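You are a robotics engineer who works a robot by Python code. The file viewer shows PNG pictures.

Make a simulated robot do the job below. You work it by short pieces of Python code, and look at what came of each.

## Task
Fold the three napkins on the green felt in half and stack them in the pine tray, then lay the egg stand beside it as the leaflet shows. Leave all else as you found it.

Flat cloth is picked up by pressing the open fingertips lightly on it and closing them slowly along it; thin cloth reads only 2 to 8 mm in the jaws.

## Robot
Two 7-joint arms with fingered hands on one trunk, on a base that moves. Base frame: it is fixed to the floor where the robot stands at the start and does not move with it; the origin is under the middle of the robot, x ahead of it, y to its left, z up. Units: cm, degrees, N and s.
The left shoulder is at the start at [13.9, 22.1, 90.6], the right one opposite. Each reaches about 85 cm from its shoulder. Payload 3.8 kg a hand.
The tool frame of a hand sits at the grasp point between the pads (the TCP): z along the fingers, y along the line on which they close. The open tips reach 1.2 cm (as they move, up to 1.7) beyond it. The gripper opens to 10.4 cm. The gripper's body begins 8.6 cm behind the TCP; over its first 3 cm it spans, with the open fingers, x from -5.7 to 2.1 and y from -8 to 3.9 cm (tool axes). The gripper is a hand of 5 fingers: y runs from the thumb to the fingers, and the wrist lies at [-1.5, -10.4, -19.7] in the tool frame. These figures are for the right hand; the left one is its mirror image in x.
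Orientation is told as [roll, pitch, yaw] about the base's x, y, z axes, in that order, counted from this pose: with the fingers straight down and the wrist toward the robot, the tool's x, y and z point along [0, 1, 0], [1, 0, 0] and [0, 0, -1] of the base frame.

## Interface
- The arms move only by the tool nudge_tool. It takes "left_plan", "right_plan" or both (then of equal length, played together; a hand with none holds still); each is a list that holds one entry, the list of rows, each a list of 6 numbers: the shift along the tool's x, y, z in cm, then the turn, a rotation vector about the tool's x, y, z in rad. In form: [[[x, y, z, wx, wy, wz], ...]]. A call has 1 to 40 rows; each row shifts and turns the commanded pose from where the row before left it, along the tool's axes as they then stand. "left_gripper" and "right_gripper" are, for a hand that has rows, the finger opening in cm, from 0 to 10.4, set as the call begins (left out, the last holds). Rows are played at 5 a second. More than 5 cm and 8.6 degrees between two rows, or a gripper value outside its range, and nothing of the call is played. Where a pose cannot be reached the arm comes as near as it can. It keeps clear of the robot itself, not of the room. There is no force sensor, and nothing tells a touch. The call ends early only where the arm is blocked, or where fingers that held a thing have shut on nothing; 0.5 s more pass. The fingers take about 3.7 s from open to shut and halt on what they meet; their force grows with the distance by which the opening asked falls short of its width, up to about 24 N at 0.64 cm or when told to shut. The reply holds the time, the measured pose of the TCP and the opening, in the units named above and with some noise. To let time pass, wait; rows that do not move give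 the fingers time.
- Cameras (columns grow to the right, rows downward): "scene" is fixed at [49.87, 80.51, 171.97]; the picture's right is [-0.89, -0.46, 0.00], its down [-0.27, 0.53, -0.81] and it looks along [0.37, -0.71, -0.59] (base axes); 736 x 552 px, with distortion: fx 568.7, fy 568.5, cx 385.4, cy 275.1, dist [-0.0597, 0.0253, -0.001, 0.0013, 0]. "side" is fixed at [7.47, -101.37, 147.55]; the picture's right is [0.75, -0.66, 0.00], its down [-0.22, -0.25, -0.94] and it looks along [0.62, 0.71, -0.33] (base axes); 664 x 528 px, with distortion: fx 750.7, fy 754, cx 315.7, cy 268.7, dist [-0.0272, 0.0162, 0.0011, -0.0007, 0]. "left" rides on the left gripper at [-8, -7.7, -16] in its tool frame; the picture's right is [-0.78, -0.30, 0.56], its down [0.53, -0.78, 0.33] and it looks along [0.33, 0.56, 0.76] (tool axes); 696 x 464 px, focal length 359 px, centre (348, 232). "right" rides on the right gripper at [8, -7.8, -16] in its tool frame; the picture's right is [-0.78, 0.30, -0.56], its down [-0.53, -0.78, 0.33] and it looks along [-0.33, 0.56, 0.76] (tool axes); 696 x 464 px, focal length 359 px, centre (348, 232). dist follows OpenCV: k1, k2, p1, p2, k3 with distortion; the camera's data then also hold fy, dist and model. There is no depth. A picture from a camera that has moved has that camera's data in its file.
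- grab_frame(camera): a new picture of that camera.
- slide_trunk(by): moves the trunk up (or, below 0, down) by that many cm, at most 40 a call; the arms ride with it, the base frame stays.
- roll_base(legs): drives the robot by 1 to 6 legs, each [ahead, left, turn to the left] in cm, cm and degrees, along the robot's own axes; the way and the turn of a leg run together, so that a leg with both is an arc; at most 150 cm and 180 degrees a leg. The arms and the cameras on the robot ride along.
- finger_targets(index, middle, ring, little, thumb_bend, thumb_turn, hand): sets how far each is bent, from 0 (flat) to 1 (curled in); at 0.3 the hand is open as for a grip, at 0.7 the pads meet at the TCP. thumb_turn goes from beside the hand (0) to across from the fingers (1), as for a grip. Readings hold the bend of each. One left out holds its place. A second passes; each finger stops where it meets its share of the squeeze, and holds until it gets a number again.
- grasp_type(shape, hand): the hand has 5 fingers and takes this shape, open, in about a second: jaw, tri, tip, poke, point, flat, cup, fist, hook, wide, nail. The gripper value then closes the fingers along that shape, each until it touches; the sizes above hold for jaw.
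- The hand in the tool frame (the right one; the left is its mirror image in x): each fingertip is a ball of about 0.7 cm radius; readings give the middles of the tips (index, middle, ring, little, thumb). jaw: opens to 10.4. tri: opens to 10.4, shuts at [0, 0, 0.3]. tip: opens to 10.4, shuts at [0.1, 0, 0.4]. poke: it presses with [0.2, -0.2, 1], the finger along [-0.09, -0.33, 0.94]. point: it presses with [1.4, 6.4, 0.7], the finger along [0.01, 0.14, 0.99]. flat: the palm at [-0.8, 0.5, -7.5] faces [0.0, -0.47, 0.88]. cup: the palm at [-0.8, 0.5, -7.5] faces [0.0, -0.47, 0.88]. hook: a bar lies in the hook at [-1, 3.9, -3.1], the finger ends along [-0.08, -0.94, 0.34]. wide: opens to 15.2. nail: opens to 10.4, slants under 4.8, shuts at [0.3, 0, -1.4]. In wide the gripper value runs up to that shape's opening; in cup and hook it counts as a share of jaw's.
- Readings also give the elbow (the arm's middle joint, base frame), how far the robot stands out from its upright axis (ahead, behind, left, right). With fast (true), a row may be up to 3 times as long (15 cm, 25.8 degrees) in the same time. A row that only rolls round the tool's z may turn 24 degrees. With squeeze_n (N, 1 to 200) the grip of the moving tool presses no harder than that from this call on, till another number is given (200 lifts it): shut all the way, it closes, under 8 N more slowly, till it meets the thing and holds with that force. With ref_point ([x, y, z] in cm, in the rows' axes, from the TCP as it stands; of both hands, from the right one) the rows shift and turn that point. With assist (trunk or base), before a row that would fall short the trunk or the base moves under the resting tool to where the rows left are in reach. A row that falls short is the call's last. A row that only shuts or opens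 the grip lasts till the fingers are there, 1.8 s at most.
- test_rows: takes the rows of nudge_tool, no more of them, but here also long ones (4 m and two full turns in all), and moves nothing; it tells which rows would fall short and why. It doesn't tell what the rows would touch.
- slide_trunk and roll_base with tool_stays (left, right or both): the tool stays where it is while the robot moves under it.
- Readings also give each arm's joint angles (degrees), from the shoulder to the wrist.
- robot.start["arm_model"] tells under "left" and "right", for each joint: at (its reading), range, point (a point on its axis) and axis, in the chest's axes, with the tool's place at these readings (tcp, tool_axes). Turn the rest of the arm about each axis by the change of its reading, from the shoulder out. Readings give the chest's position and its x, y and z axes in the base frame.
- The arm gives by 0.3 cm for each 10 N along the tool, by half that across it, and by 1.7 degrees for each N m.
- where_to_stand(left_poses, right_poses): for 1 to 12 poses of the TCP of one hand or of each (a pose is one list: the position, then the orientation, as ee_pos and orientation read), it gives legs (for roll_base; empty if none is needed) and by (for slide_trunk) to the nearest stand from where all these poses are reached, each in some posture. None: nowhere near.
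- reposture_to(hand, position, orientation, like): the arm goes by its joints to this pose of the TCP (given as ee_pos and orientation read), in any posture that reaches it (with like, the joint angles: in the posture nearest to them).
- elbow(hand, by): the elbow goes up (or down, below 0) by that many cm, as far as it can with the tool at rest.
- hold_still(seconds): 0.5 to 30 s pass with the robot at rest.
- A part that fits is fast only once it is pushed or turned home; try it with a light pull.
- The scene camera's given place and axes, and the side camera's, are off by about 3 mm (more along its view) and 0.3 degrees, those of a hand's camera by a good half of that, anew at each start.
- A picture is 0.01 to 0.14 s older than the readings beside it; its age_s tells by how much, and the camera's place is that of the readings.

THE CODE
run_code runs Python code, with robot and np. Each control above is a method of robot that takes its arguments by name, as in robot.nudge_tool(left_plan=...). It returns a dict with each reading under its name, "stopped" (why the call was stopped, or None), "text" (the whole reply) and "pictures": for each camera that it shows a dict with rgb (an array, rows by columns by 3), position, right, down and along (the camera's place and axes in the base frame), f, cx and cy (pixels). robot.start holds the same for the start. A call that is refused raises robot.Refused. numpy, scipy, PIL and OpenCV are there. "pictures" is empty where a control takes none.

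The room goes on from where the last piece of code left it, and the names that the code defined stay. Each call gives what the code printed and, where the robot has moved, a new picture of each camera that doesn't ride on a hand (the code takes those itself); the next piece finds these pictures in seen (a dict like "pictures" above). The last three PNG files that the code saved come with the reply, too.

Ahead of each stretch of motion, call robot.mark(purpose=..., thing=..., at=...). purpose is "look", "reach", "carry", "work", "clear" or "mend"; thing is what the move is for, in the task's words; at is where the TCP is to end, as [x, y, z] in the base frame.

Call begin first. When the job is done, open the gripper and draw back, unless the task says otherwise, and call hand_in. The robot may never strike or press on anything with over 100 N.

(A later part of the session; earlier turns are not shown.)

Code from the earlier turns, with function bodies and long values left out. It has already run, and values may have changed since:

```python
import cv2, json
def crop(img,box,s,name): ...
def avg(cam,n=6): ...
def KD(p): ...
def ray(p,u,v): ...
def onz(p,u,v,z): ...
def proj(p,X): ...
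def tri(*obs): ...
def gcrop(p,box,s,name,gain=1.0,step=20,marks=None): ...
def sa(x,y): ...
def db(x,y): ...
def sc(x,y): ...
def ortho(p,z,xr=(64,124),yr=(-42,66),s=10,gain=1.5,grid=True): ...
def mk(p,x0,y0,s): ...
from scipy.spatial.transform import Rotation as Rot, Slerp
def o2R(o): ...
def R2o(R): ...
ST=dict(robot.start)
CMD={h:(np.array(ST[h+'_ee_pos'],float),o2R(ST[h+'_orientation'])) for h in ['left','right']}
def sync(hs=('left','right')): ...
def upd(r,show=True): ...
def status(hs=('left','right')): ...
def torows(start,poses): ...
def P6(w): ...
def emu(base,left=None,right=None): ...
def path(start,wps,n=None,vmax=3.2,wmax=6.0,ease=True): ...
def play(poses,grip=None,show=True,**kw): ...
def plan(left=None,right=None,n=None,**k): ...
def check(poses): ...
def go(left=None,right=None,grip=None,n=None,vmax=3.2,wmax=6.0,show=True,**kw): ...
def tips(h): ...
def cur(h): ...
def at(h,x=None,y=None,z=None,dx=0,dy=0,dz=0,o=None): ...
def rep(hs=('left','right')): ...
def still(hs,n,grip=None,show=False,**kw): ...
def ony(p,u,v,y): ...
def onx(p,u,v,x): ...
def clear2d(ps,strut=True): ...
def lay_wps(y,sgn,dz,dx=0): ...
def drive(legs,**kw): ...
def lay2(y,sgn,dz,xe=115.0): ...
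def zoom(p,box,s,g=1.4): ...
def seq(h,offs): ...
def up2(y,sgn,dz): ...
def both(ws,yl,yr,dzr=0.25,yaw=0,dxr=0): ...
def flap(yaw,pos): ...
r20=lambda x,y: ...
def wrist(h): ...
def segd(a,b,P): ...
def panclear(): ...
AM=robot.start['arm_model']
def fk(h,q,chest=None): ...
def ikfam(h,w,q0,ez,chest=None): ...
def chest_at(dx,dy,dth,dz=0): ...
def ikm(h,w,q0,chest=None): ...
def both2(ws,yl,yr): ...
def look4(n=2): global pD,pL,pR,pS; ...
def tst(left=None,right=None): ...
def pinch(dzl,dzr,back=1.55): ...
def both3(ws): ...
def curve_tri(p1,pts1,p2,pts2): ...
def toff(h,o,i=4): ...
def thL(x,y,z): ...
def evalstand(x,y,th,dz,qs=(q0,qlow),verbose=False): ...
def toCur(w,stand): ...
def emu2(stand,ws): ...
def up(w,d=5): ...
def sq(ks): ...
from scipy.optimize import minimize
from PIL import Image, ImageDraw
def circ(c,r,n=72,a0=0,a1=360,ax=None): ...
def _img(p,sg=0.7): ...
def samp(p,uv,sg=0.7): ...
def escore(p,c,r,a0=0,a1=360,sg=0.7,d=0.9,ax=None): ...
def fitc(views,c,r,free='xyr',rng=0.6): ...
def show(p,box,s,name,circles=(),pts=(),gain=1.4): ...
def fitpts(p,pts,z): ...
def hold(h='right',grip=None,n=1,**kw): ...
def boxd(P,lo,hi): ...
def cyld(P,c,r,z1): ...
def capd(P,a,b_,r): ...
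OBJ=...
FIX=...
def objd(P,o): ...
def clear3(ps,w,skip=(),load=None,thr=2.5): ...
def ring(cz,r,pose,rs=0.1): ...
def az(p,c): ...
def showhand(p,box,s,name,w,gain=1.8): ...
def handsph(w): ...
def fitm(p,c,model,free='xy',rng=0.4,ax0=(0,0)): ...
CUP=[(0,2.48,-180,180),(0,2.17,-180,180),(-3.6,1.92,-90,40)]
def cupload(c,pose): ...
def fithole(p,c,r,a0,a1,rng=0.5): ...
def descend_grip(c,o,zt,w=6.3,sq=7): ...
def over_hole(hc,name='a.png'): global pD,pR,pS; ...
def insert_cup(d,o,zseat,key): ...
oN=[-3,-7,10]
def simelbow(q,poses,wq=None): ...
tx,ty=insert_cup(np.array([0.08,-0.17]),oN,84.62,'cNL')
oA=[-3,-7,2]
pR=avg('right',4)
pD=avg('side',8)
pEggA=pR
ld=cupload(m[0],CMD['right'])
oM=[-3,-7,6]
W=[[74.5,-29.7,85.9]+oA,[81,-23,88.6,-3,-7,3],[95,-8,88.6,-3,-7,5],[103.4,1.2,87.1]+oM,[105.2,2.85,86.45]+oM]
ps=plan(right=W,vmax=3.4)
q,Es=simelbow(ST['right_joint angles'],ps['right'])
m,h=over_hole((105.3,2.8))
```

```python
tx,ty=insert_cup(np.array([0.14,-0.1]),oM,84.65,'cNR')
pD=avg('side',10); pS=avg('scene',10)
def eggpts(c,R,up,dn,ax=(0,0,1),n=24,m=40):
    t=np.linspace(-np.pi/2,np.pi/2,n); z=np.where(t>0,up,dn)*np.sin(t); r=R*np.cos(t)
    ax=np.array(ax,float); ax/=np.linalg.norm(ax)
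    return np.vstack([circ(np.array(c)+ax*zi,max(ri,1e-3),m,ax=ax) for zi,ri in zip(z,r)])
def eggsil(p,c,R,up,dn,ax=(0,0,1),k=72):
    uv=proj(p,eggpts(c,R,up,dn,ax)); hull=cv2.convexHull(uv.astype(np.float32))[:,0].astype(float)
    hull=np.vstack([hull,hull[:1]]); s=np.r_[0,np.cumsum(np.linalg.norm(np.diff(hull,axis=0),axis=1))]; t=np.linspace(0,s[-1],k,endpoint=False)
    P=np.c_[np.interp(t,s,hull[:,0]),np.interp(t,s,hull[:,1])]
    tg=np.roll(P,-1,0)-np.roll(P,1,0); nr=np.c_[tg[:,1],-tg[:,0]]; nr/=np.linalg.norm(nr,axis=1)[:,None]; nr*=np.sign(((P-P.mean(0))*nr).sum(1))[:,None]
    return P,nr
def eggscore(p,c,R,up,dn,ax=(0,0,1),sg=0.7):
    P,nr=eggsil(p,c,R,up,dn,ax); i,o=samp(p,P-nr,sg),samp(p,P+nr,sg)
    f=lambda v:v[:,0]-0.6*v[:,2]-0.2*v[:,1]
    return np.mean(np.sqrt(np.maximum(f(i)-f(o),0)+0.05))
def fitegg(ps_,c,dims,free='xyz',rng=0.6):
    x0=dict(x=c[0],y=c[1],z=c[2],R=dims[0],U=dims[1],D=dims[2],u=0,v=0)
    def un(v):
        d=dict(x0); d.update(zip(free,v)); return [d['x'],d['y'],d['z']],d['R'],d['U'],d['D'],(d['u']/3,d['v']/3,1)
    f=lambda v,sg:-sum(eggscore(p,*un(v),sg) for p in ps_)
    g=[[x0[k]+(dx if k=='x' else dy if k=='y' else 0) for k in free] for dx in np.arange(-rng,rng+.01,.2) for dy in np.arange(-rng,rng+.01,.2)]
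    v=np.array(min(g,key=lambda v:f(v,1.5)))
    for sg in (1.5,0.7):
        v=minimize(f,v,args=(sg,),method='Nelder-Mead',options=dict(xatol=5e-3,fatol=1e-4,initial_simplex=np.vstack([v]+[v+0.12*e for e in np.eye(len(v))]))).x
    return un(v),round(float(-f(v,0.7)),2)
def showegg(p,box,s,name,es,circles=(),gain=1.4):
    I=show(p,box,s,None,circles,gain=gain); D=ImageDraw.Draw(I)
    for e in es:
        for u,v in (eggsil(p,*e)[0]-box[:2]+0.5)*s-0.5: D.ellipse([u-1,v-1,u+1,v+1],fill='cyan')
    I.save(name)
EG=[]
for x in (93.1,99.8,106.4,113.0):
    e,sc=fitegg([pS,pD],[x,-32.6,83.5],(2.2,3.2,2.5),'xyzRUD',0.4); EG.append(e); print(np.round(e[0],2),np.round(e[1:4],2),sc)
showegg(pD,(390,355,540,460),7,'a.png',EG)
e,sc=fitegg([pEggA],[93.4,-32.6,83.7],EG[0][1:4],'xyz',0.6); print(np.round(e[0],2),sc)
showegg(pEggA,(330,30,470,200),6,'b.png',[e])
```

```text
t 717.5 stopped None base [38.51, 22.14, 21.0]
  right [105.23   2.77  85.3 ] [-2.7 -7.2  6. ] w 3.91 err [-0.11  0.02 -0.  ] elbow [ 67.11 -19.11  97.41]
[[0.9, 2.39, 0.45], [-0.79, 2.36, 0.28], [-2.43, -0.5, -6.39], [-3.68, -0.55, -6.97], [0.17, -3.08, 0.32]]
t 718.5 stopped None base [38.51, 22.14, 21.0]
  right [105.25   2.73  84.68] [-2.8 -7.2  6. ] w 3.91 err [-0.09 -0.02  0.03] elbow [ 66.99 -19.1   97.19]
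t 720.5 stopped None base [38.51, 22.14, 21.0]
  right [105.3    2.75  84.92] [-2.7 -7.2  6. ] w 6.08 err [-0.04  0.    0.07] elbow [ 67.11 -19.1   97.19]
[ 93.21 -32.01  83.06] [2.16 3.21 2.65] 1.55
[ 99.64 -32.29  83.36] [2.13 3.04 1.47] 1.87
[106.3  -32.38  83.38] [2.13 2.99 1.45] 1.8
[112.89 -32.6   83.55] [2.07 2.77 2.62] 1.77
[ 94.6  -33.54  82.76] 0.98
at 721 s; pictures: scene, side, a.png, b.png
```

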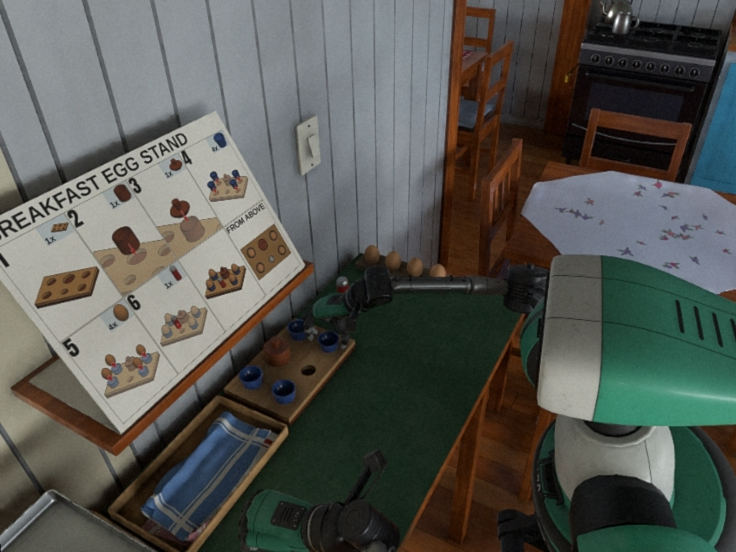

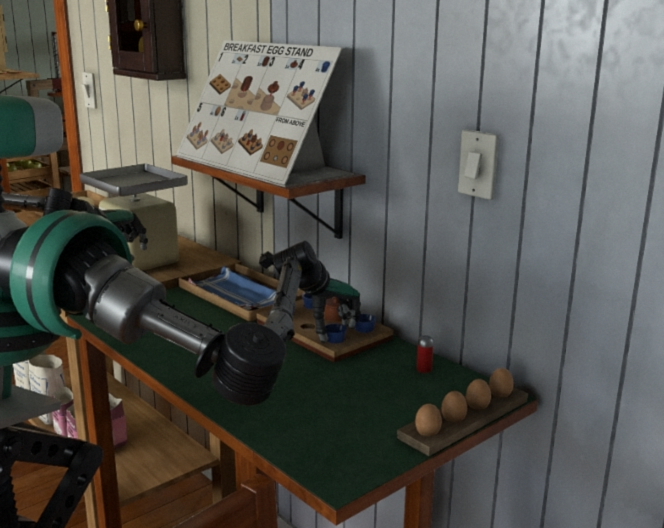

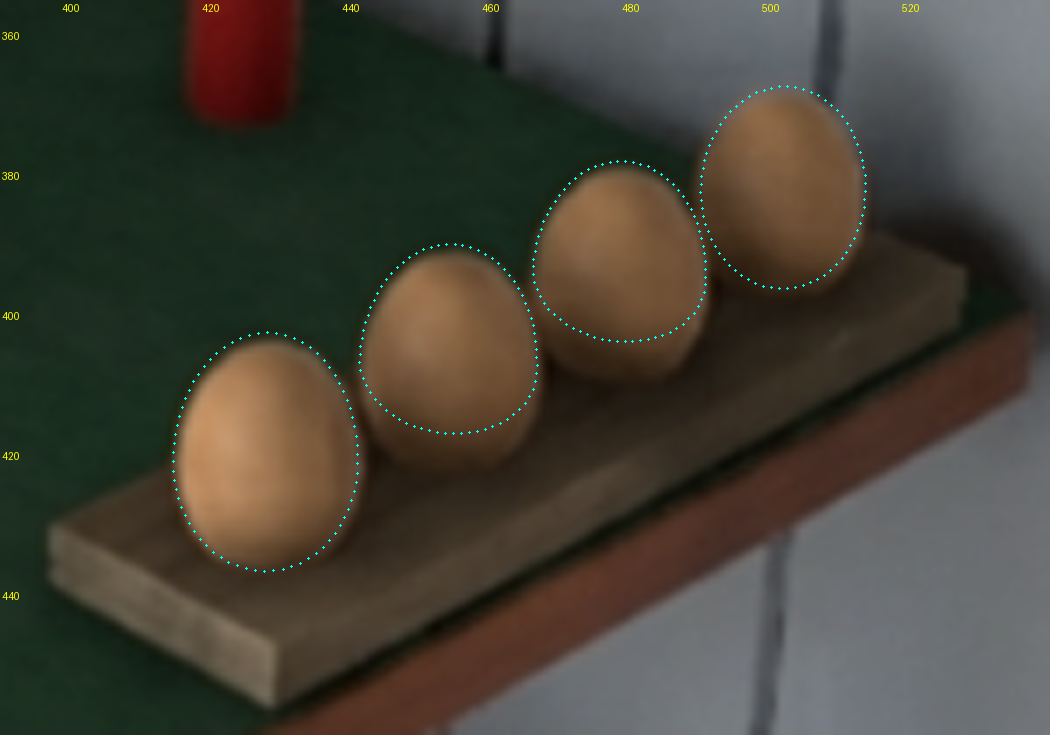

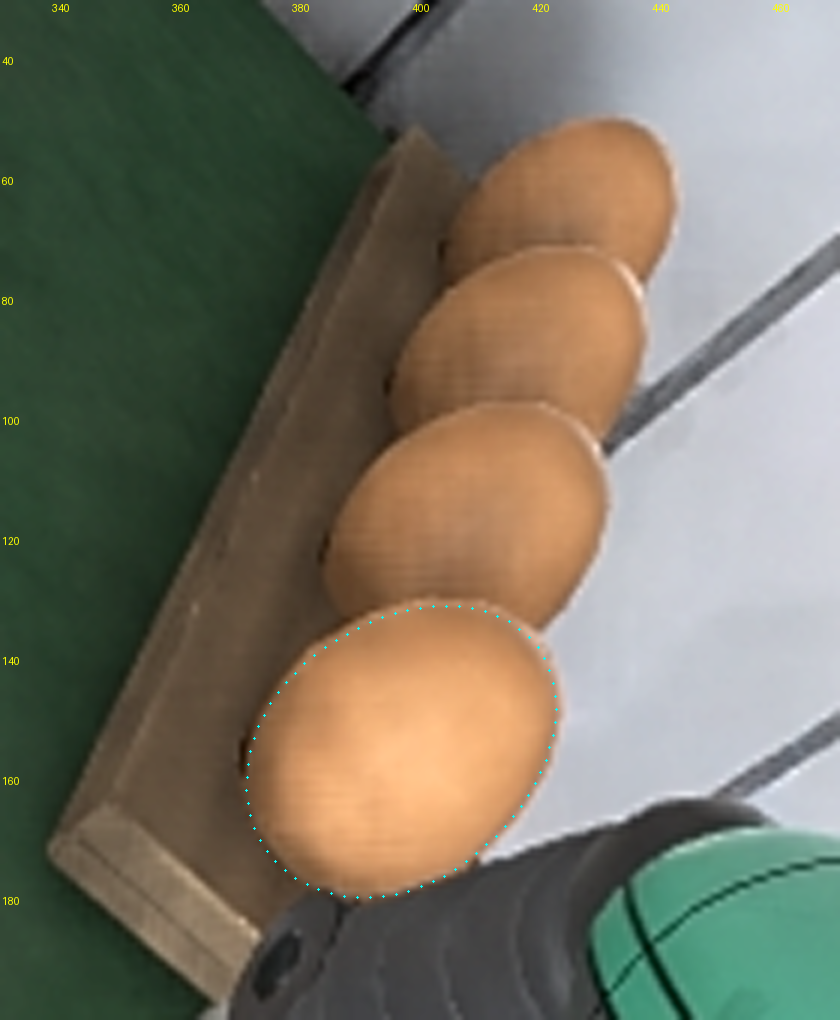

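```python
def eggobj(x,y,z): return [('cap',(x,y,z+dz),(x,y,z+dz+1e-3),r) for dz,r in ((0,2.23),(0.55,2.16),(1.1,1.92),(1.7,1.48),(-0.45,2.16))]
EX=[93.4,100.05,106.7,113.35]
for i,x in enumerate(EX): OBJ['e%d'%(i+1)]=eggobj(x,-32.5,83.5)
OBJ['rack']=[('box',(89.9,-36,80),(117,-28.7,82.1))]
for nm,x in (('e1',EX[0]),('e4',EX[3])):
    for yaw in (-50,-40,-30,-20,30,45,60):
        o=[-3,-9,yaw]
        print(nm,yaw,clear3([P6([x,-32.5,z]+o) for z in (84.3,85.5,87)],5.8,skip=(nm,'felt','rack'),thr=2.5))
e,sc=fitegg([pEggA,pD],[93.4,-32.4,83.4],(2.22,3.15,2.6),'xyzRUD',0.4); print(np.round(e[0],2),np.round(e[1:4],2),sc)
```

```text
e1 -50 [(1.43, 'e2', 'finger', 0)]
e1 -40 [(0.82, 'e2', 'finger', 0)]
e1 -30 [(0.3, 'e2', 'finger', 0)]
e1 -20 [(-0.03, 'e2', 'finger', 0)]
e1 30 [(0.37, 'e2', 'finger', 0)]
e1 45 [(1.08, 'e2', 'finger', 0)]
e1 60 [(1.99, 'e2', 'finger', 0)]
e4 -50 [(2.06, 'e3', 'thumb', 0)]
e4 -40 [(1.35, 'e3', 'thumb', 0)]
e4 -30 [(0.6, 'e3', 'thumb', 0)]
e4 -20 [(-0.1, 'e3', 'thumb', 0)]
e4 30 [(0.43, 'e3', 'thumb', 0)]
e4 45 [(1.58, 'e3', 'thumb', 0)]
e4 60 []
[ 92.38 -32.67  83.95] [2.07 2.96 2.19] 1.95
at 721 s; pictures: none, as the robot has not moved
```

```python
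oE=[-3,-9,-40]
W=[[tx-0.1,ty,87.0]+oM,[105,-3,89.3,-3,-8,0],[107,-19,90.8,-3,-9,-22],[112,-30.5,90.2]+oE,[113.3,-32.5,88.6]+oE]
ps=plan(right=W,vmax=3.4)
print(len(ps['right']),clear3(ps['right'],6.0)); assert check(ps)
q,Es=simelbow(ST['right_joint angles'],ps['right']); print(np.round(q),np.round(Es[::3]).tolist(),np.round(Es[-1]))
assert all(e[2]>90 or e[0]<60 for e in Es)
robot.mark(purpose='reach',thing='egg',at=[113.3,-32.5,84.2])
play(ps,grip=5.9)
avg('right',1); pR=avg('right',4); pS=avg('scene',4); pD=avg('side',8)
print(ST['right_joint angles'])
e,sc=fitegg([pR],[113.35,-32.5,83.5],(2.22,3.15,2.6),'xy',0.8); print(np.round(e[0],2),sc)
showegg(pR,(0,100,500,464),2.6,'a.png',[e])
show(pD,(255,270,405,365),7,'b.png',gain=2)
```

```text
17 [(0.29, 'cNR', 'thumb', 0), (0.88, 'board', 'thumb', 0), (1.16, 'cFR', 'finger', 0), (2.08, 'e4', 'thumb', 16)]
[ 50.  71. -14.  57.  34. -65.  37.] [[67.0, -19.0, 97.0], [66.0, -20.0, 100.0], [64.0, -21.0, 99.0], [64.0, -21.0, 99.0], [67.0, -21.0, 105.0], [71.0, -18.0, 102.0]] [ 71. -18. 101.]
t 724.3 stopped None base [38.51, 22.14, 21.0]
  right [113.17 -32.5   88.63] [ -2.8  -8.9 -39.9] w 5.93 err [-0.13  0.    0.03] elbow [ 70.69 -17.99 101.09]
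[48.0, 69.9, -10.5, 57.4, 33.4, -65.2, 35.9]
[113.27 -32.87  83.5 ] 0.71
at 724 s; pictures: scene, side, a.png, b.png
```

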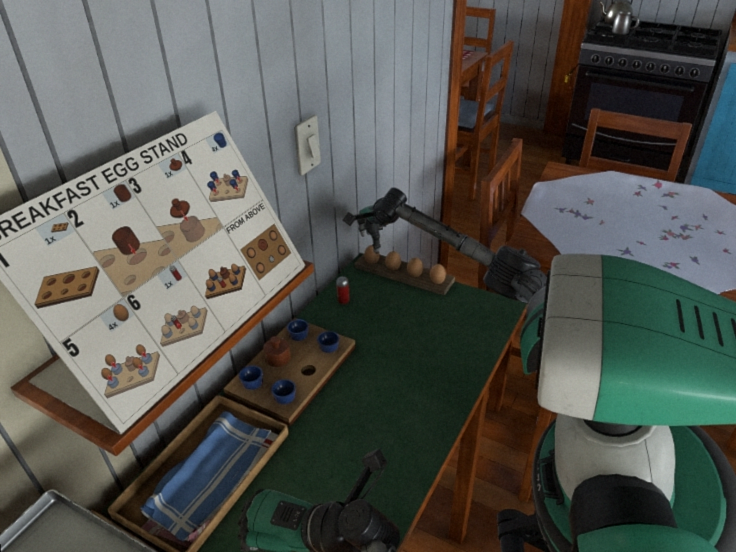

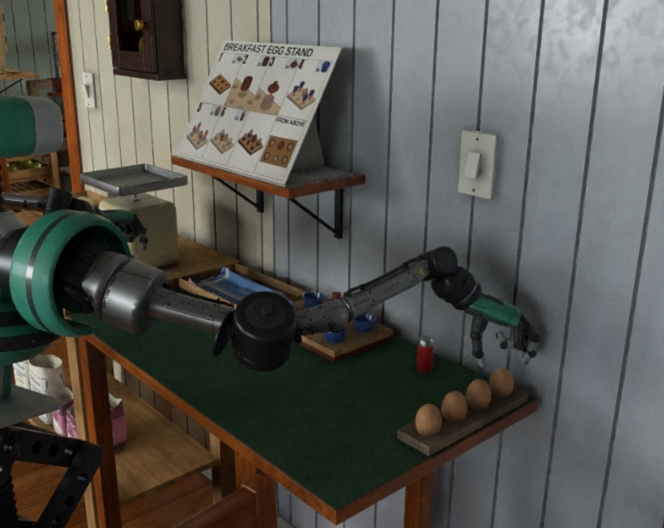

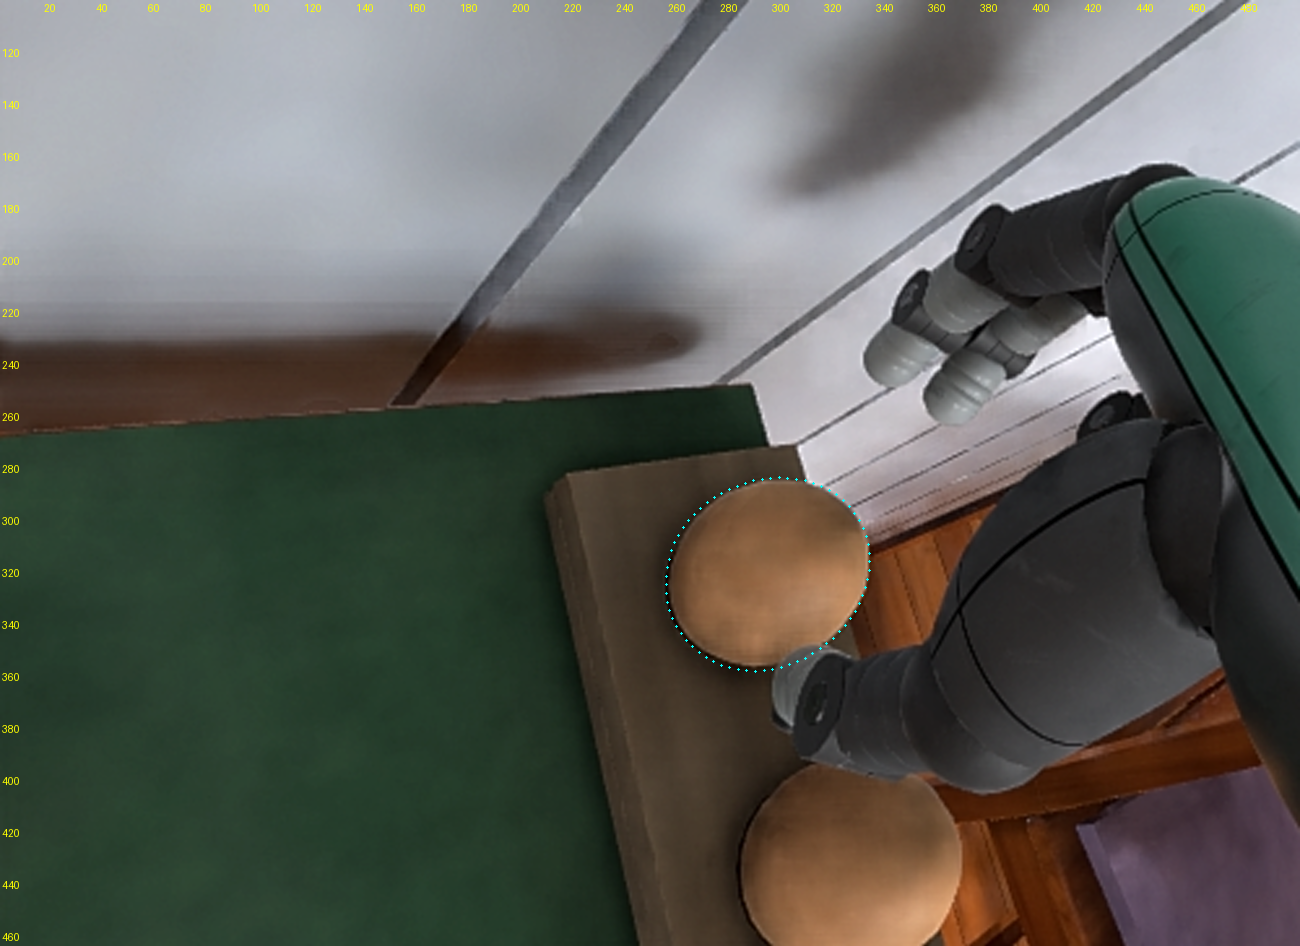

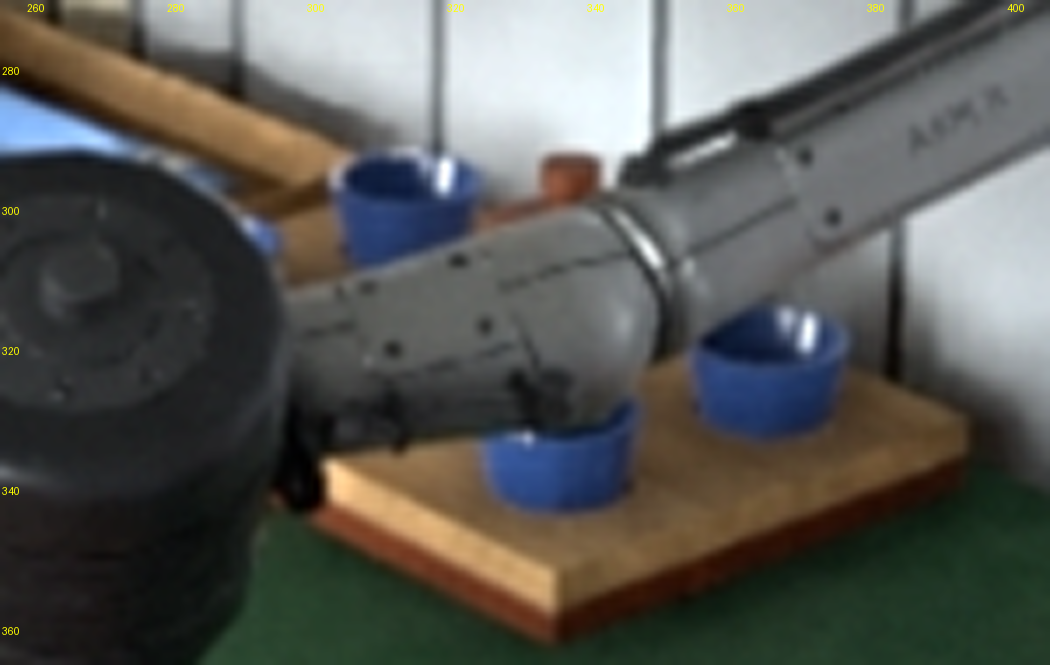

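```python
for z in (83.2,83.5,83.8):
    e,sc=fitegg([pR],[113.27,-32.87+(z-83.5)*0.6,z],(2.15,3.1,2.55),'xyR',0.2); print(np.round(e[0],2),np.round(e[1:4],2),sc)
e,sc=fitegg([pR],[113.27,-32.87,83.5],(2.15,3.1,2.55),'xyRU',0.2); print(np.round(e[0],2),np.round(e[1:4],2),sc)
e3,sc=fitegg([pR],[106.7,-32.8,83.5],e[1:4],'xy',0.6); print(np.round(e3[0],2),sc)
# heights against the rack and the felt, in the side picture
print('rack top corner',tri((pR,218,281.5),(pS,354.5,262)), 'felt corner',onz(pR,289,247,80.42))
ee,sc=fitegg([pD],[112.9,-32.6,83.3],(2.15,3.1,2.55),'xzRUD',0.4); print(np.round(ee[0],2),np.round(ee[1:4],2),sc)
print('thumb tip',tips('right')[4], 'in side',proj(pD,tips('right')[4]))
showegg(pR,(230,250,400,464),5,'a.png',[e,e3])
showegg(pD,(460,335,540,410),12,'b.png',[ee],[(tips('right')[4],0.05),(tips('right')[1],0.05)],gain=2)
```

```text
[113.32 -33.    83.2 ] [2.18 3.1  2.55] 0.79
[113.28 -32.79  83.5 ] [2.14 3.1  2.55] 0.8
[113.25 -32.57  83.8 ] [2.08 3.1  2.55] 0.8
[113.28 -32.76  83.5 ] [2.12 3.17 2.55] 0.8
[106.66 -32.63  83.5 ] 0.5
rack top corner (array([116.8 , -29.36,  82.18]), [0.1, 0.1]) felt corner [119.4  -36.63  80.42]
[112.79 -32.6   83.32] [2.15 2.88 2.44] 0.9
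thumb tip [110.36 -30.18  87.79] in side [[483.75 360.16]]
at 724 s; pictures: a.png, b.png
```

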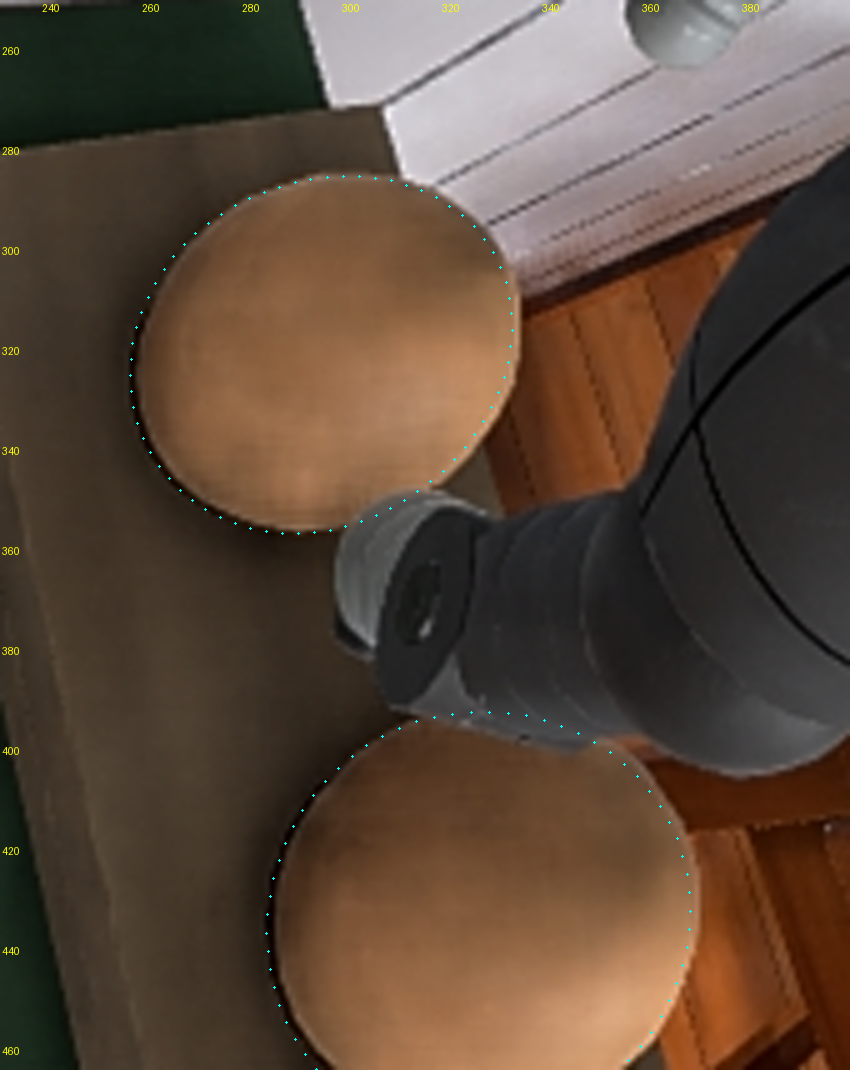

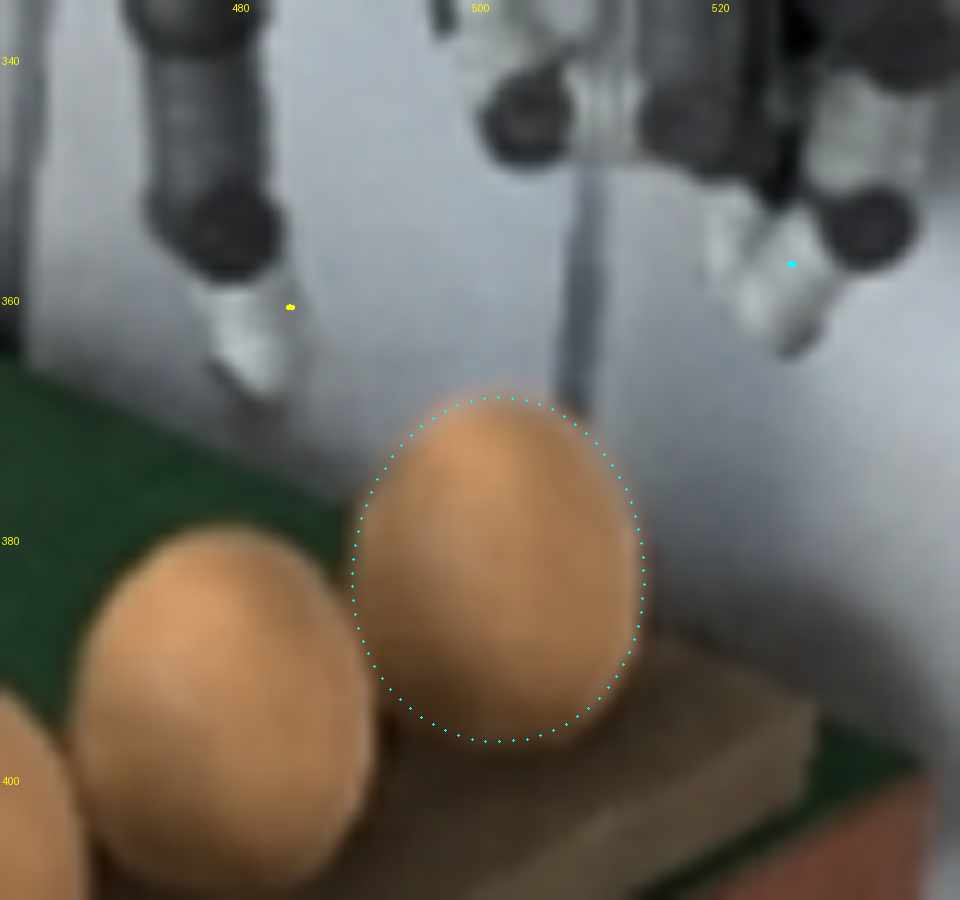

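```python
go(right=[[113.38,-32.68,87.0]+oE,[113.38,-32.68,84.62]+oE],vmax=1.3)
avg('right',1); pRa=avg('right',3); pD=avg('side',6)
print(tips('right')[[0,1,4]])
for z in (83.4,83.7,84.0):
    e,sc=fitegg([pRa],[113.27,-32.7+(z-83.7)*0.7,z],(2.12,3.1,2.55),'xyR',0.2); print(np.round(e[0],2),np.round(e[1:4],2),sc)
e,sc=fitegg([pRa],[113.27,-32.7,83.7],(2.12,3.1,2.55),'xyR',0.2)
showegg(pRa,(250,220,430,420),5,'a.png',[e])
show(pD,(460,345,540,410),12,'b.png',gain=2)
```

```text
t 725.8 stopped None base [38.51, 22.14, 21.0]
  right [113.35 -32.68  84.64] [ -2.8  -9.  -39.9] w 5.93 err [-0.03  0.    0.02] elbow [ 70.6 -17.7  99.8]
[[116.66 -34.37  84.76]
 [115.47 -35.7   84.87]
 [110.54 -30.36  83.79]]
[113.27 -32.88  83.4 ] [2.13 3.1  2.55] 0.77
[113.22 -32.62  83.7 ] [2.07 3.1  2.55] 0.77
[113.18 -32.36  84.  ] [2.01 3.1  2.55] 0.76
at 726 s; pictures: scene, side, a.png, b.png
```

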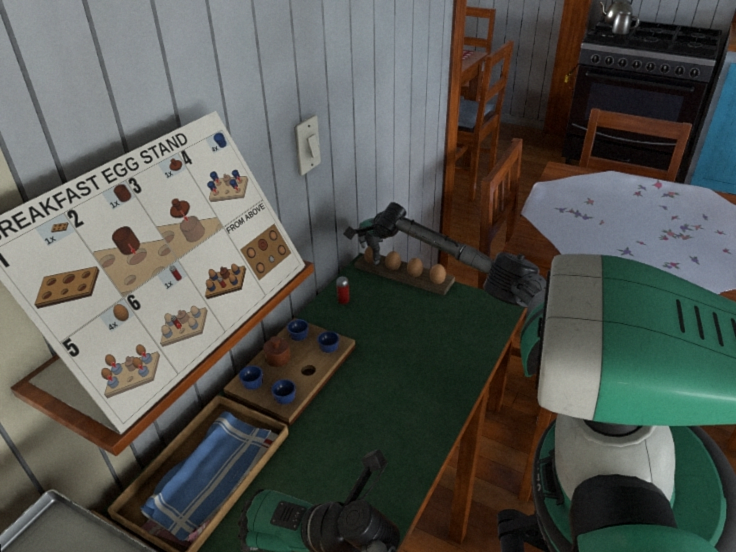

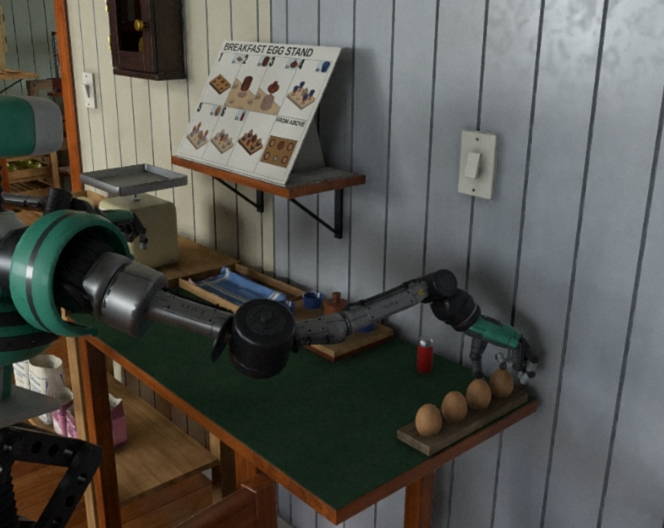

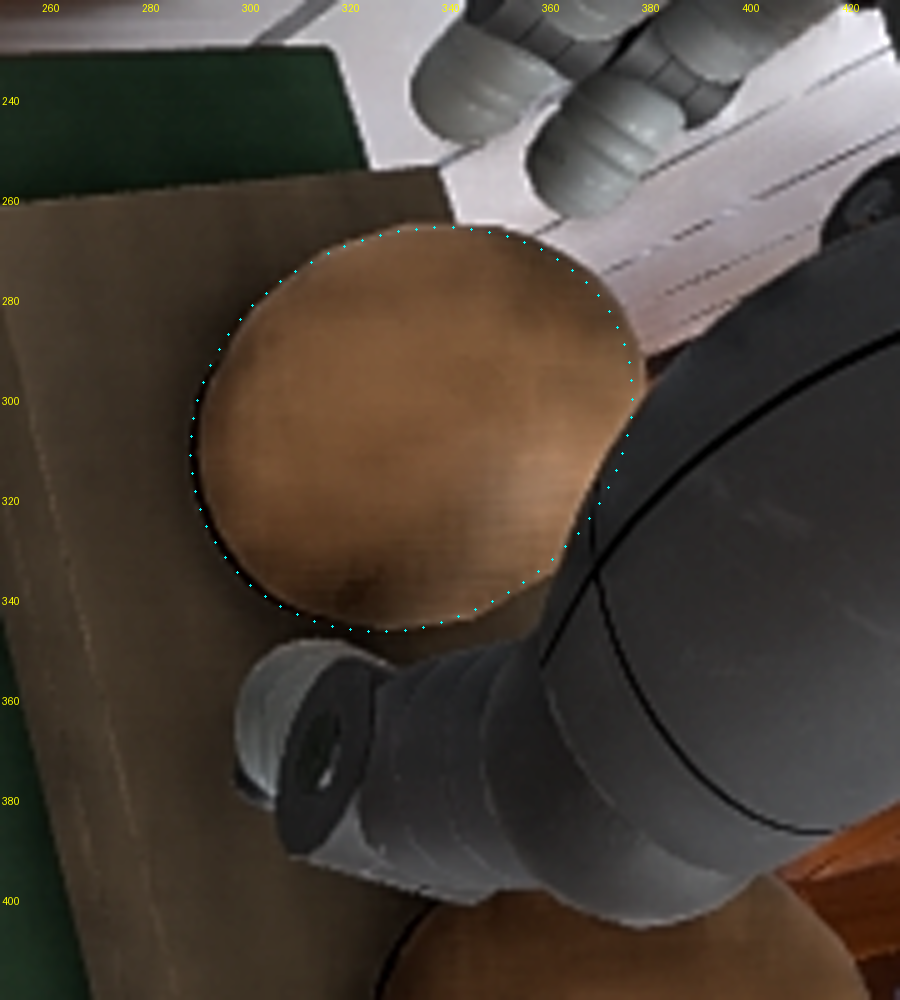

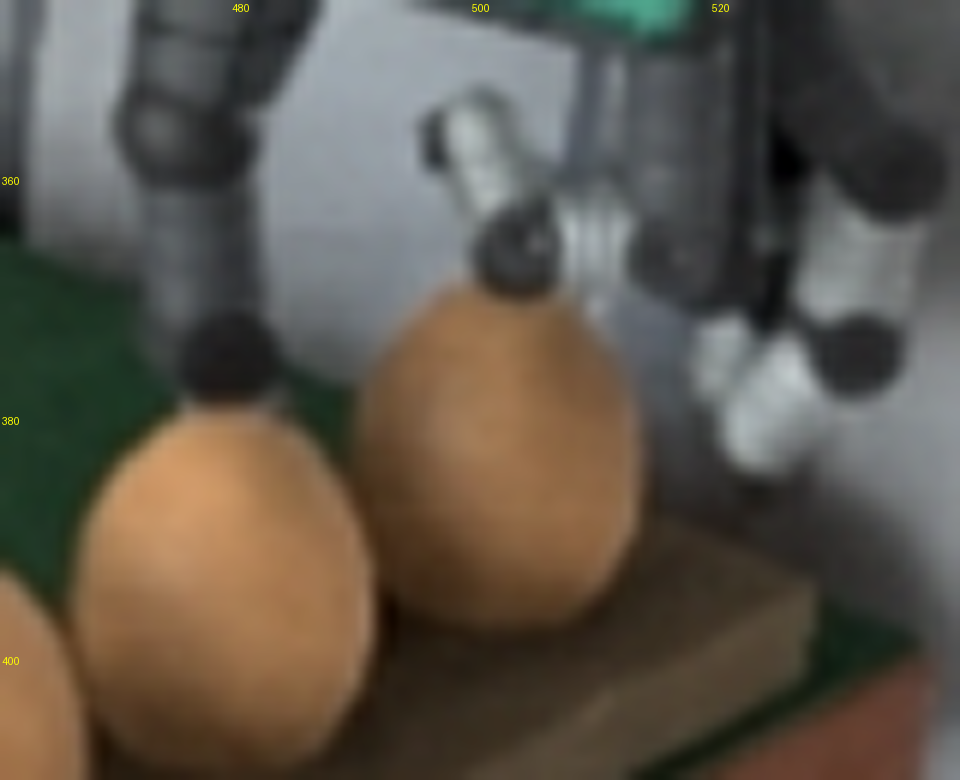

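```python
hold(grip=0,n=1,squeeze_n=5)
print(ST['right_fingertips'],ST['right_width'])
avg('right',1); pR=avg('right',3); pD=avg('side',6)
print(tips('right')[[0,1,4]])
ED=(2.12,3.2,2.5)
e,sc=fitegg([pR],[113.27,-32.78,83.55],ED,'xy',0.2); print(np.round(e[0],2),sc)
showegg(pR,(250,220,430,420),5,'a.png',[e])
show(pD,(460,345,540,410),12,'b.png',gain=2)
```

```text
t 727.5 stopped None base [38.51, 22.14, 21.0]
  right [113.34 -32.68  84.66] [ -2.8  -9.  -39.9] w 3.38 err [-0.04  0.    0.04] elbow [ 70.6 -17.7  99.8]
[[0.83, 2.14, 0.35], [-0.88, 2.38, 0.36], [-2.53, -0.69, -5.9], [-3.56, -0.79, -6.45], [-0.07, -2.8, 0.28]] 3.38
[[115.53 -33.45  84.61]
 [114.61 -34.91  84.72]
 [111.2  -31.    83.95]]
[113.32 -32.88  83.55] 0.73
at 728 s; pictures: scene, side, a.png, b.png
```

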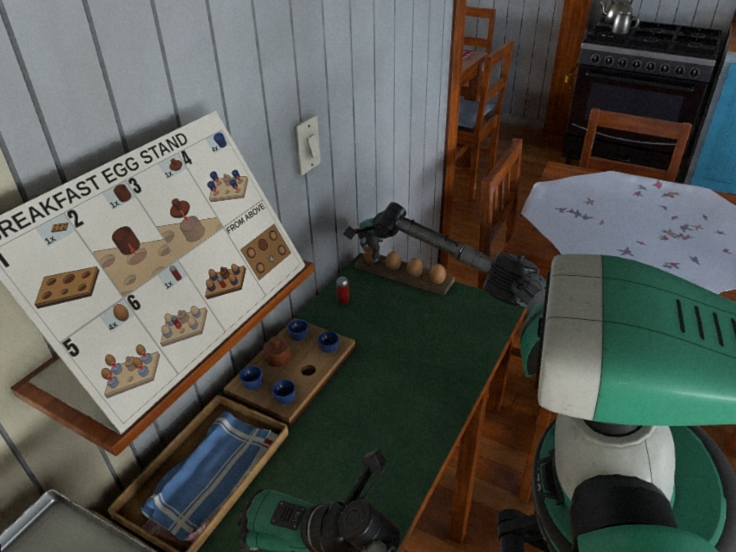

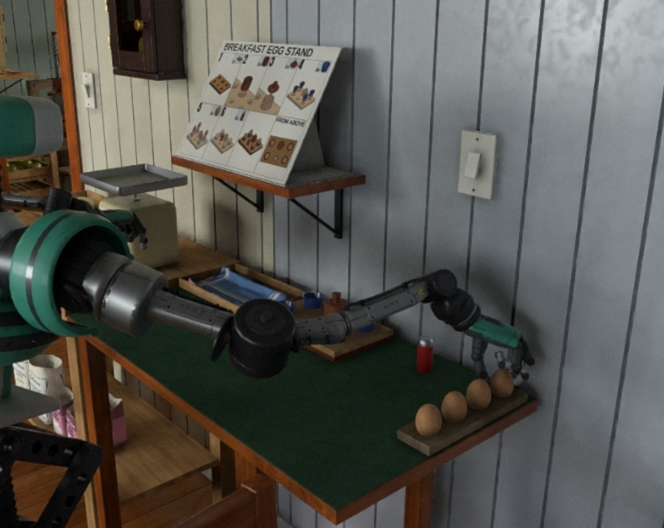

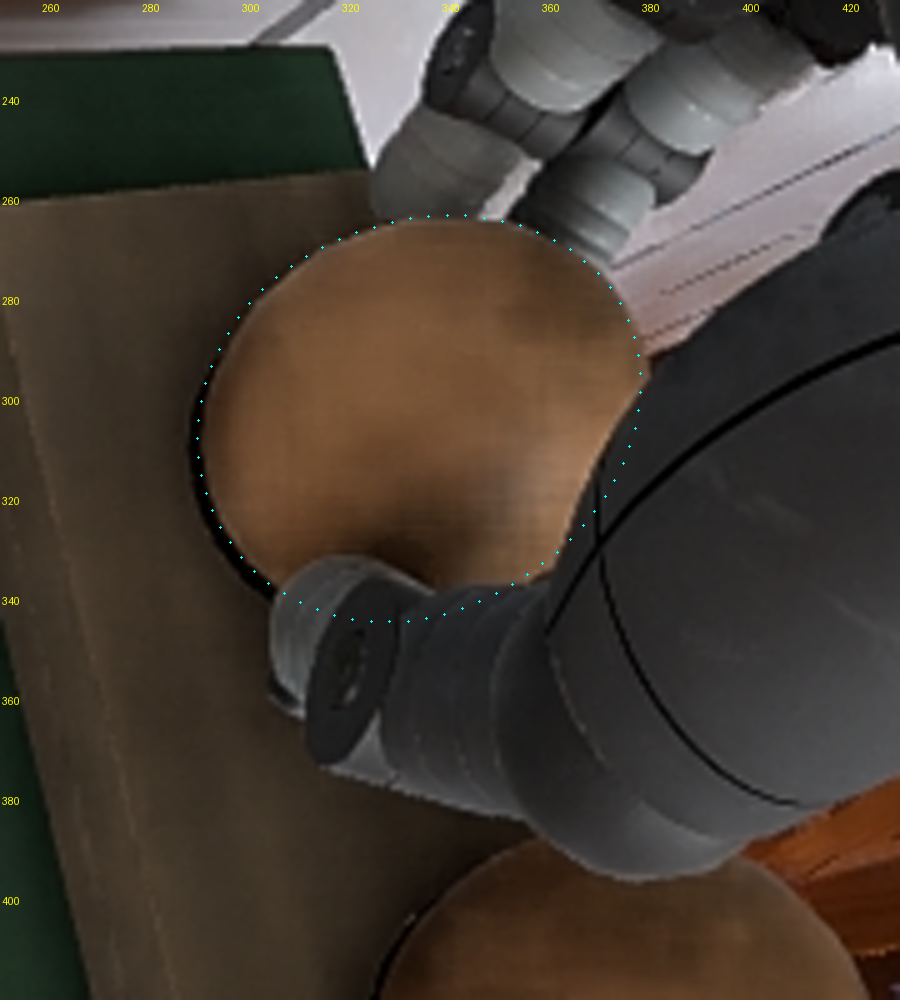

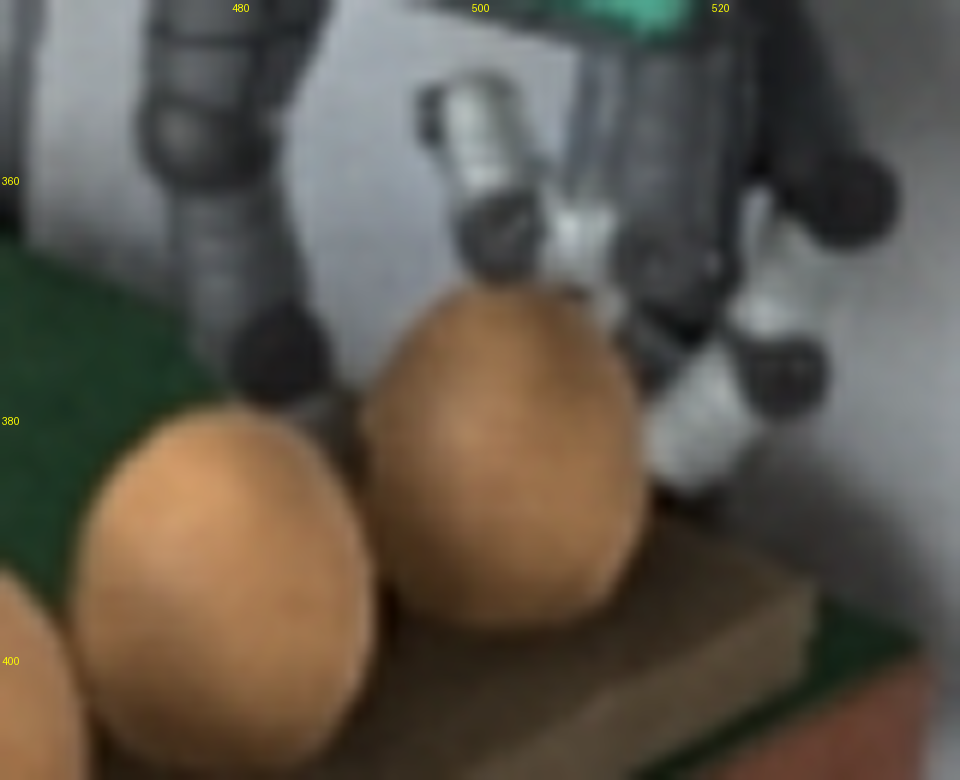

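```python
import inspect
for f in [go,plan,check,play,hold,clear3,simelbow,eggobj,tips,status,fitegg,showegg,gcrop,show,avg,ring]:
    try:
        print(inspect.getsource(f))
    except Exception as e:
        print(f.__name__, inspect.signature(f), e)
print(CMD)
print({k:(np.array(v).shape if not isinstance(v,dict) else v) for k,v in OBJ.items()})
print({k:(np.array(v).shape if not isinstance(v,dict) else v) for k,v in FIX.items()})
print(ED)
```

```text
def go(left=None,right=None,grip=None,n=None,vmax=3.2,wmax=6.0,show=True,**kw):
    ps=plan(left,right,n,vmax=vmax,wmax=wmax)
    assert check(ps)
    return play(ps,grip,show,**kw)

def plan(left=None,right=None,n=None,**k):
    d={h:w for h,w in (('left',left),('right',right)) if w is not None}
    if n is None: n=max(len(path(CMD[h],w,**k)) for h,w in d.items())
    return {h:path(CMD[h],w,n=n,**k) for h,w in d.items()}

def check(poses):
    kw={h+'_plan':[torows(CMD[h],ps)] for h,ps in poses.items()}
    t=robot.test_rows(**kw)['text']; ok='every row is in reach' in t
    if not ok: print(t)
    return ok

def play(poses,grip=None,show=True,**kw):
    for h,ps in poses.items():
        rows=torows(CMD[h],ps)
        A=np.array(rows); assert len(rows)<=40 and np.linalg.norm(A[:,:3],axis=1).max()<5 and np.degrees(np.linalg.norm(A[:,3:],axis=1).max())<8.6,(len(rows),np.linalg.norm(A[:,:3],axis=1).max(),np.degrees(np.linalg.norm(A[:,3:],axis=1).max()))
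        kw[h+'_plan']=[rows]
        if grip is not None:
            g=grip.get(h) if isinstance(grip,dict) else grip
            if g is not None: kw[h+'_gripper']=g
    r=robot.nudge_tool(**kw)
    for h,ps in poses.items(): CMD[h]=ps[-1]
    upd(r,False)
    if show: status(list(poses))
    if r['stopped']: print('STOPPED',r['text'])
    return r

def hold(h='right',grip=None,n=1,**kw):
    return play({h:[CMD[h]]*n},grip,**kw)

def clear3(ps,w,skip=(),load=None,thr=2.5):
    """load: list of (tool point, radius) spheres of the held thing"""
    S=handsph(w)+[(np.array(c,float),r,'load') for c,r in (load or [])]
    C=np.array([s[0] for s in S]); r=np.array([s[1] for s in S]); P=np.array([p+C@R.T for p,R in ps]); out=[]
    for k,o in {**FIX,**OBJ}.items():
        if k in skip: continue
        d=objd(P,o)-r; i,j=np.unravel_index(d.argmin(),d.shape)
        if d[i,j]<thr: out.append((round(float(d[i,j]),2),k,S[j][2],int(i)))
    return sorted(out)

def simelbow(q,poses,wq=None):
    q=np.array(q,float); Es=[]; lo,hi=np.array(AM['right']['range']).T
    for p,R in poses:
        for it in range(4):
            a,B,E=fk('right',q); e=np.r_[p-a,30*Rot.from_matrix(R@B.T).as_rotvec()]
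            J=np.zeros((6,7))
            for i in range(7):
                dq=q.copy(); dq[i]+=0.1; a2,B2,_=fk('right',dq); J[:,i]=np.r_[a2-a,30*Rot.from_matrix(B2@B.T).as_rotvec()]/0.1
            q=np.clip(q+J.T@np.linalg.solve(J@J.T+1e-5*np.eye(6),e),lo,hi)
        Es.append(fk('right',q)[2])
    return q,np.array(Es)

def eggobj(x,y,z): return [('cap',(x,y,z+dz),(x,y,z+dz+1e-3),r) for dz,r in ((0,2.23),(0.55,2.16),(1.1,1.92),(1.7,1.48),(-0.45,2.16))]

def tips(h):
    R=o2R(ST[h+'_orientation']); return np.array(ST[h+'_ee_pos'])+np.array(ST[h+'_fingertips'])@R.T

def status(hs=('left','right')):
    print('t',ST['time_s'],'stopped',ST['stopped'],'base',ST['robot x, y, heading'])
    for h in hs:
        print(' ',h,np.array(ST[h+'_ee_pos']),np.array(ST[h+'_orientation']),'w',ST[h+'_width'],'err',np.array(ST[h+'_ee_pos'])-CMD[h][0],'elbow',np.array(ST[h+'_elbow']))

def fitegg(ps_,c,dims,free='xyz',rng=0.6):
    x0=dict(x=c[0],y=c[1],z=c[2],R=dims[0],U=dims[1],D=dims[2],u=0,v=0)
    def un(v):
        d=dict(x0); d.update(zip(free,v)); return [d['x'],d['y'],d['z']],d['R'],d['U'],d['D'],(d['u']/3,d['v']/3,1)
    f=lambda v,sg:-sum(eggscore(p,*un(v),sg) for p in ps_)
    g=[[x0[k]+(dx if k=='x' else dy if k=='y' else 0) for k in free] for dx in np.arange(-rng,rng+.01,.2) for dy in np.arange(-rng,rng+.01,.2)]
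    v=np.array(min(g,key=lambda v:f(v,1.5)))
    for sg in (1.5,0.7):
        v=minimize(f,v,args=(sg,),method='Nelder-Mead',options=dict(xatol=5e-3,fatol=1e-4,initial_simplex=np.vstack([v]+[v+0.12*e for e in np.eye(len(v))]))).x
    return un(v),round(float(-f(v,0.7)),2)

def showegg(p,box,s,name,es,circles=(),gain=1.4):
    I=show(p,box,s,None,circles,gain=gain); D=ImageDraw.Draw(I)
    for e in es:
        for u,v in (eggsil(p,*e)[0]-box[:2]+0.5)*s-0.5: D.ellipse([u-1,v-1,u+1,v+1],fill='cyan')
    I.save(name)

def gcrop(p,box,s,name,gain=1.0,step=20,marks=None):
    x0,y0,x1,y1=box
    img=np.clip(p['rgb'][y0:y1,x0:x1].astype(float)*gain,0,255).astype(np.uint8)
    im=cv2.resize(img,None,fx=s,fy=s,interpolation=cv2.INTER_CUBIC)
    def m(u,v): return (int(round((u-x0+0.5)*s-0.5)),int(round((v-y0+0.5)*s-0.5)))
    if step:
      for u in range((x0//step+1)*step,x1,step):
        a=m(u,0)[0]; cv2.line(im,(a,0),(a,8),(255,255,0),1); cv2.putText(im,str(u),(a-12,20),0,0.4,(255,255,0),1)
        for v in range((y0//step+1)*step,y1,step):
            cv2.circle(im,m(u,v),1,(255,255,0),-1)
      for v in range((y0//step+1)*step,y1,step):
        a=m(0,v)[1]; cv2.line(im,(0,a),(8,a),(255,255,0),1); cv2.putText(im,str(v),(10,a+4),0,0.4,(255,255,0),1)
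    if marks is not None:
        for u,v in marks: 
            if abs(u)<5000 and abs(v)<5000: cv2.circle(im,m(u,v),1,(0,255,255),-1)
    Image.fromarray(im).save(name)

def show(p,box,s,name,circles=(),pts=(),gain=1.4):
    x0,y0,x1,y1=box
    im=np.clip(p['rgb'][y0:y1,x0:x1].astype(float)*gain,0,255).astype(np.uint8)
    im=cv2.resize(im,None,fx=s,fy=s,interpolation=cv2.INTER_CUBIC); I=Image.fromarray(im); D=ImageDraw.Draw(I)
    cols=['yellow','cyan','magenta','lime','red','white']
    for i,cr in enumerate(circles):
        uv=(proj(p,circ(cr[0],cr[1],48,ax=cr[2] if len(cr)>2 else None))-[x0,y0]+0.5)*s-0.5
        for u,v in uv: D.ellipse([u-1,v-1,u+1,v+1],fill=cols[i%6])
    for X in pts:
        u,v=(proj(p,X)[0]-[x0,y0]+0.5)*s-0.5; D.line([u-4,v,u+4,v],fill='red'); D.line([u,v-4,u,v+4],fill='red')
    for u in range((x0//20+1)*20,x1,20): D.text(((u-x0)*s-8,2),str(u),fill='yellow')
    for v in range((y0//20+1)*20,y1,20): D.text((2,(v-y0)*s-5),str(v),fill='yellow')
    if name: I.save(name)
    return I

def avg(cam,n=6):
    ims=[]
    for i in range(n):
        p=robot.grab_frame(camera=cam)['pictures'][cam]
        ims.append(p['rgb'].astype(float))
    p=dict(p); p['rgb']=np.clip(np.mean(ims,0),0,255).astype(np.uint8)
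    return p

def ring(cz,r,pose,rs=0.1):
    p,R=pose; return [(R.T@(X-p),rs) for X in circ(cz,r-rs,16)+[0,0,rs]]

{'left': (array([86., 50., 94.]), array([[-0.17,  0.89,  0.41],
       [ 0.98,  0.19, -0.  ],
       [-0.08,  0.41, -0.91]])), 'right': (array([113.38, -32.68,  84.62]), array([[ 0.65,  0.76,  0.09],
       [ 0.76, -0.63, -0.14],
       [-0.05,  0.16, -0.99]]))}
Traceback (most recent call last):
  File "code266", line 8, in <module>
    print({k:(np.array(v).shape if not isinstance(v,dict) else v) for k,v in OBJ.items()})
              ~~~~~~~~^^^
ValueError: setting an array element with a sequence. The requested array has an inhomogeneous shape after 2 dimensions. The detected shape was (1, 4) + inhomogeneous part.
at 728 s; pictures: none, as the robot has not moved
```

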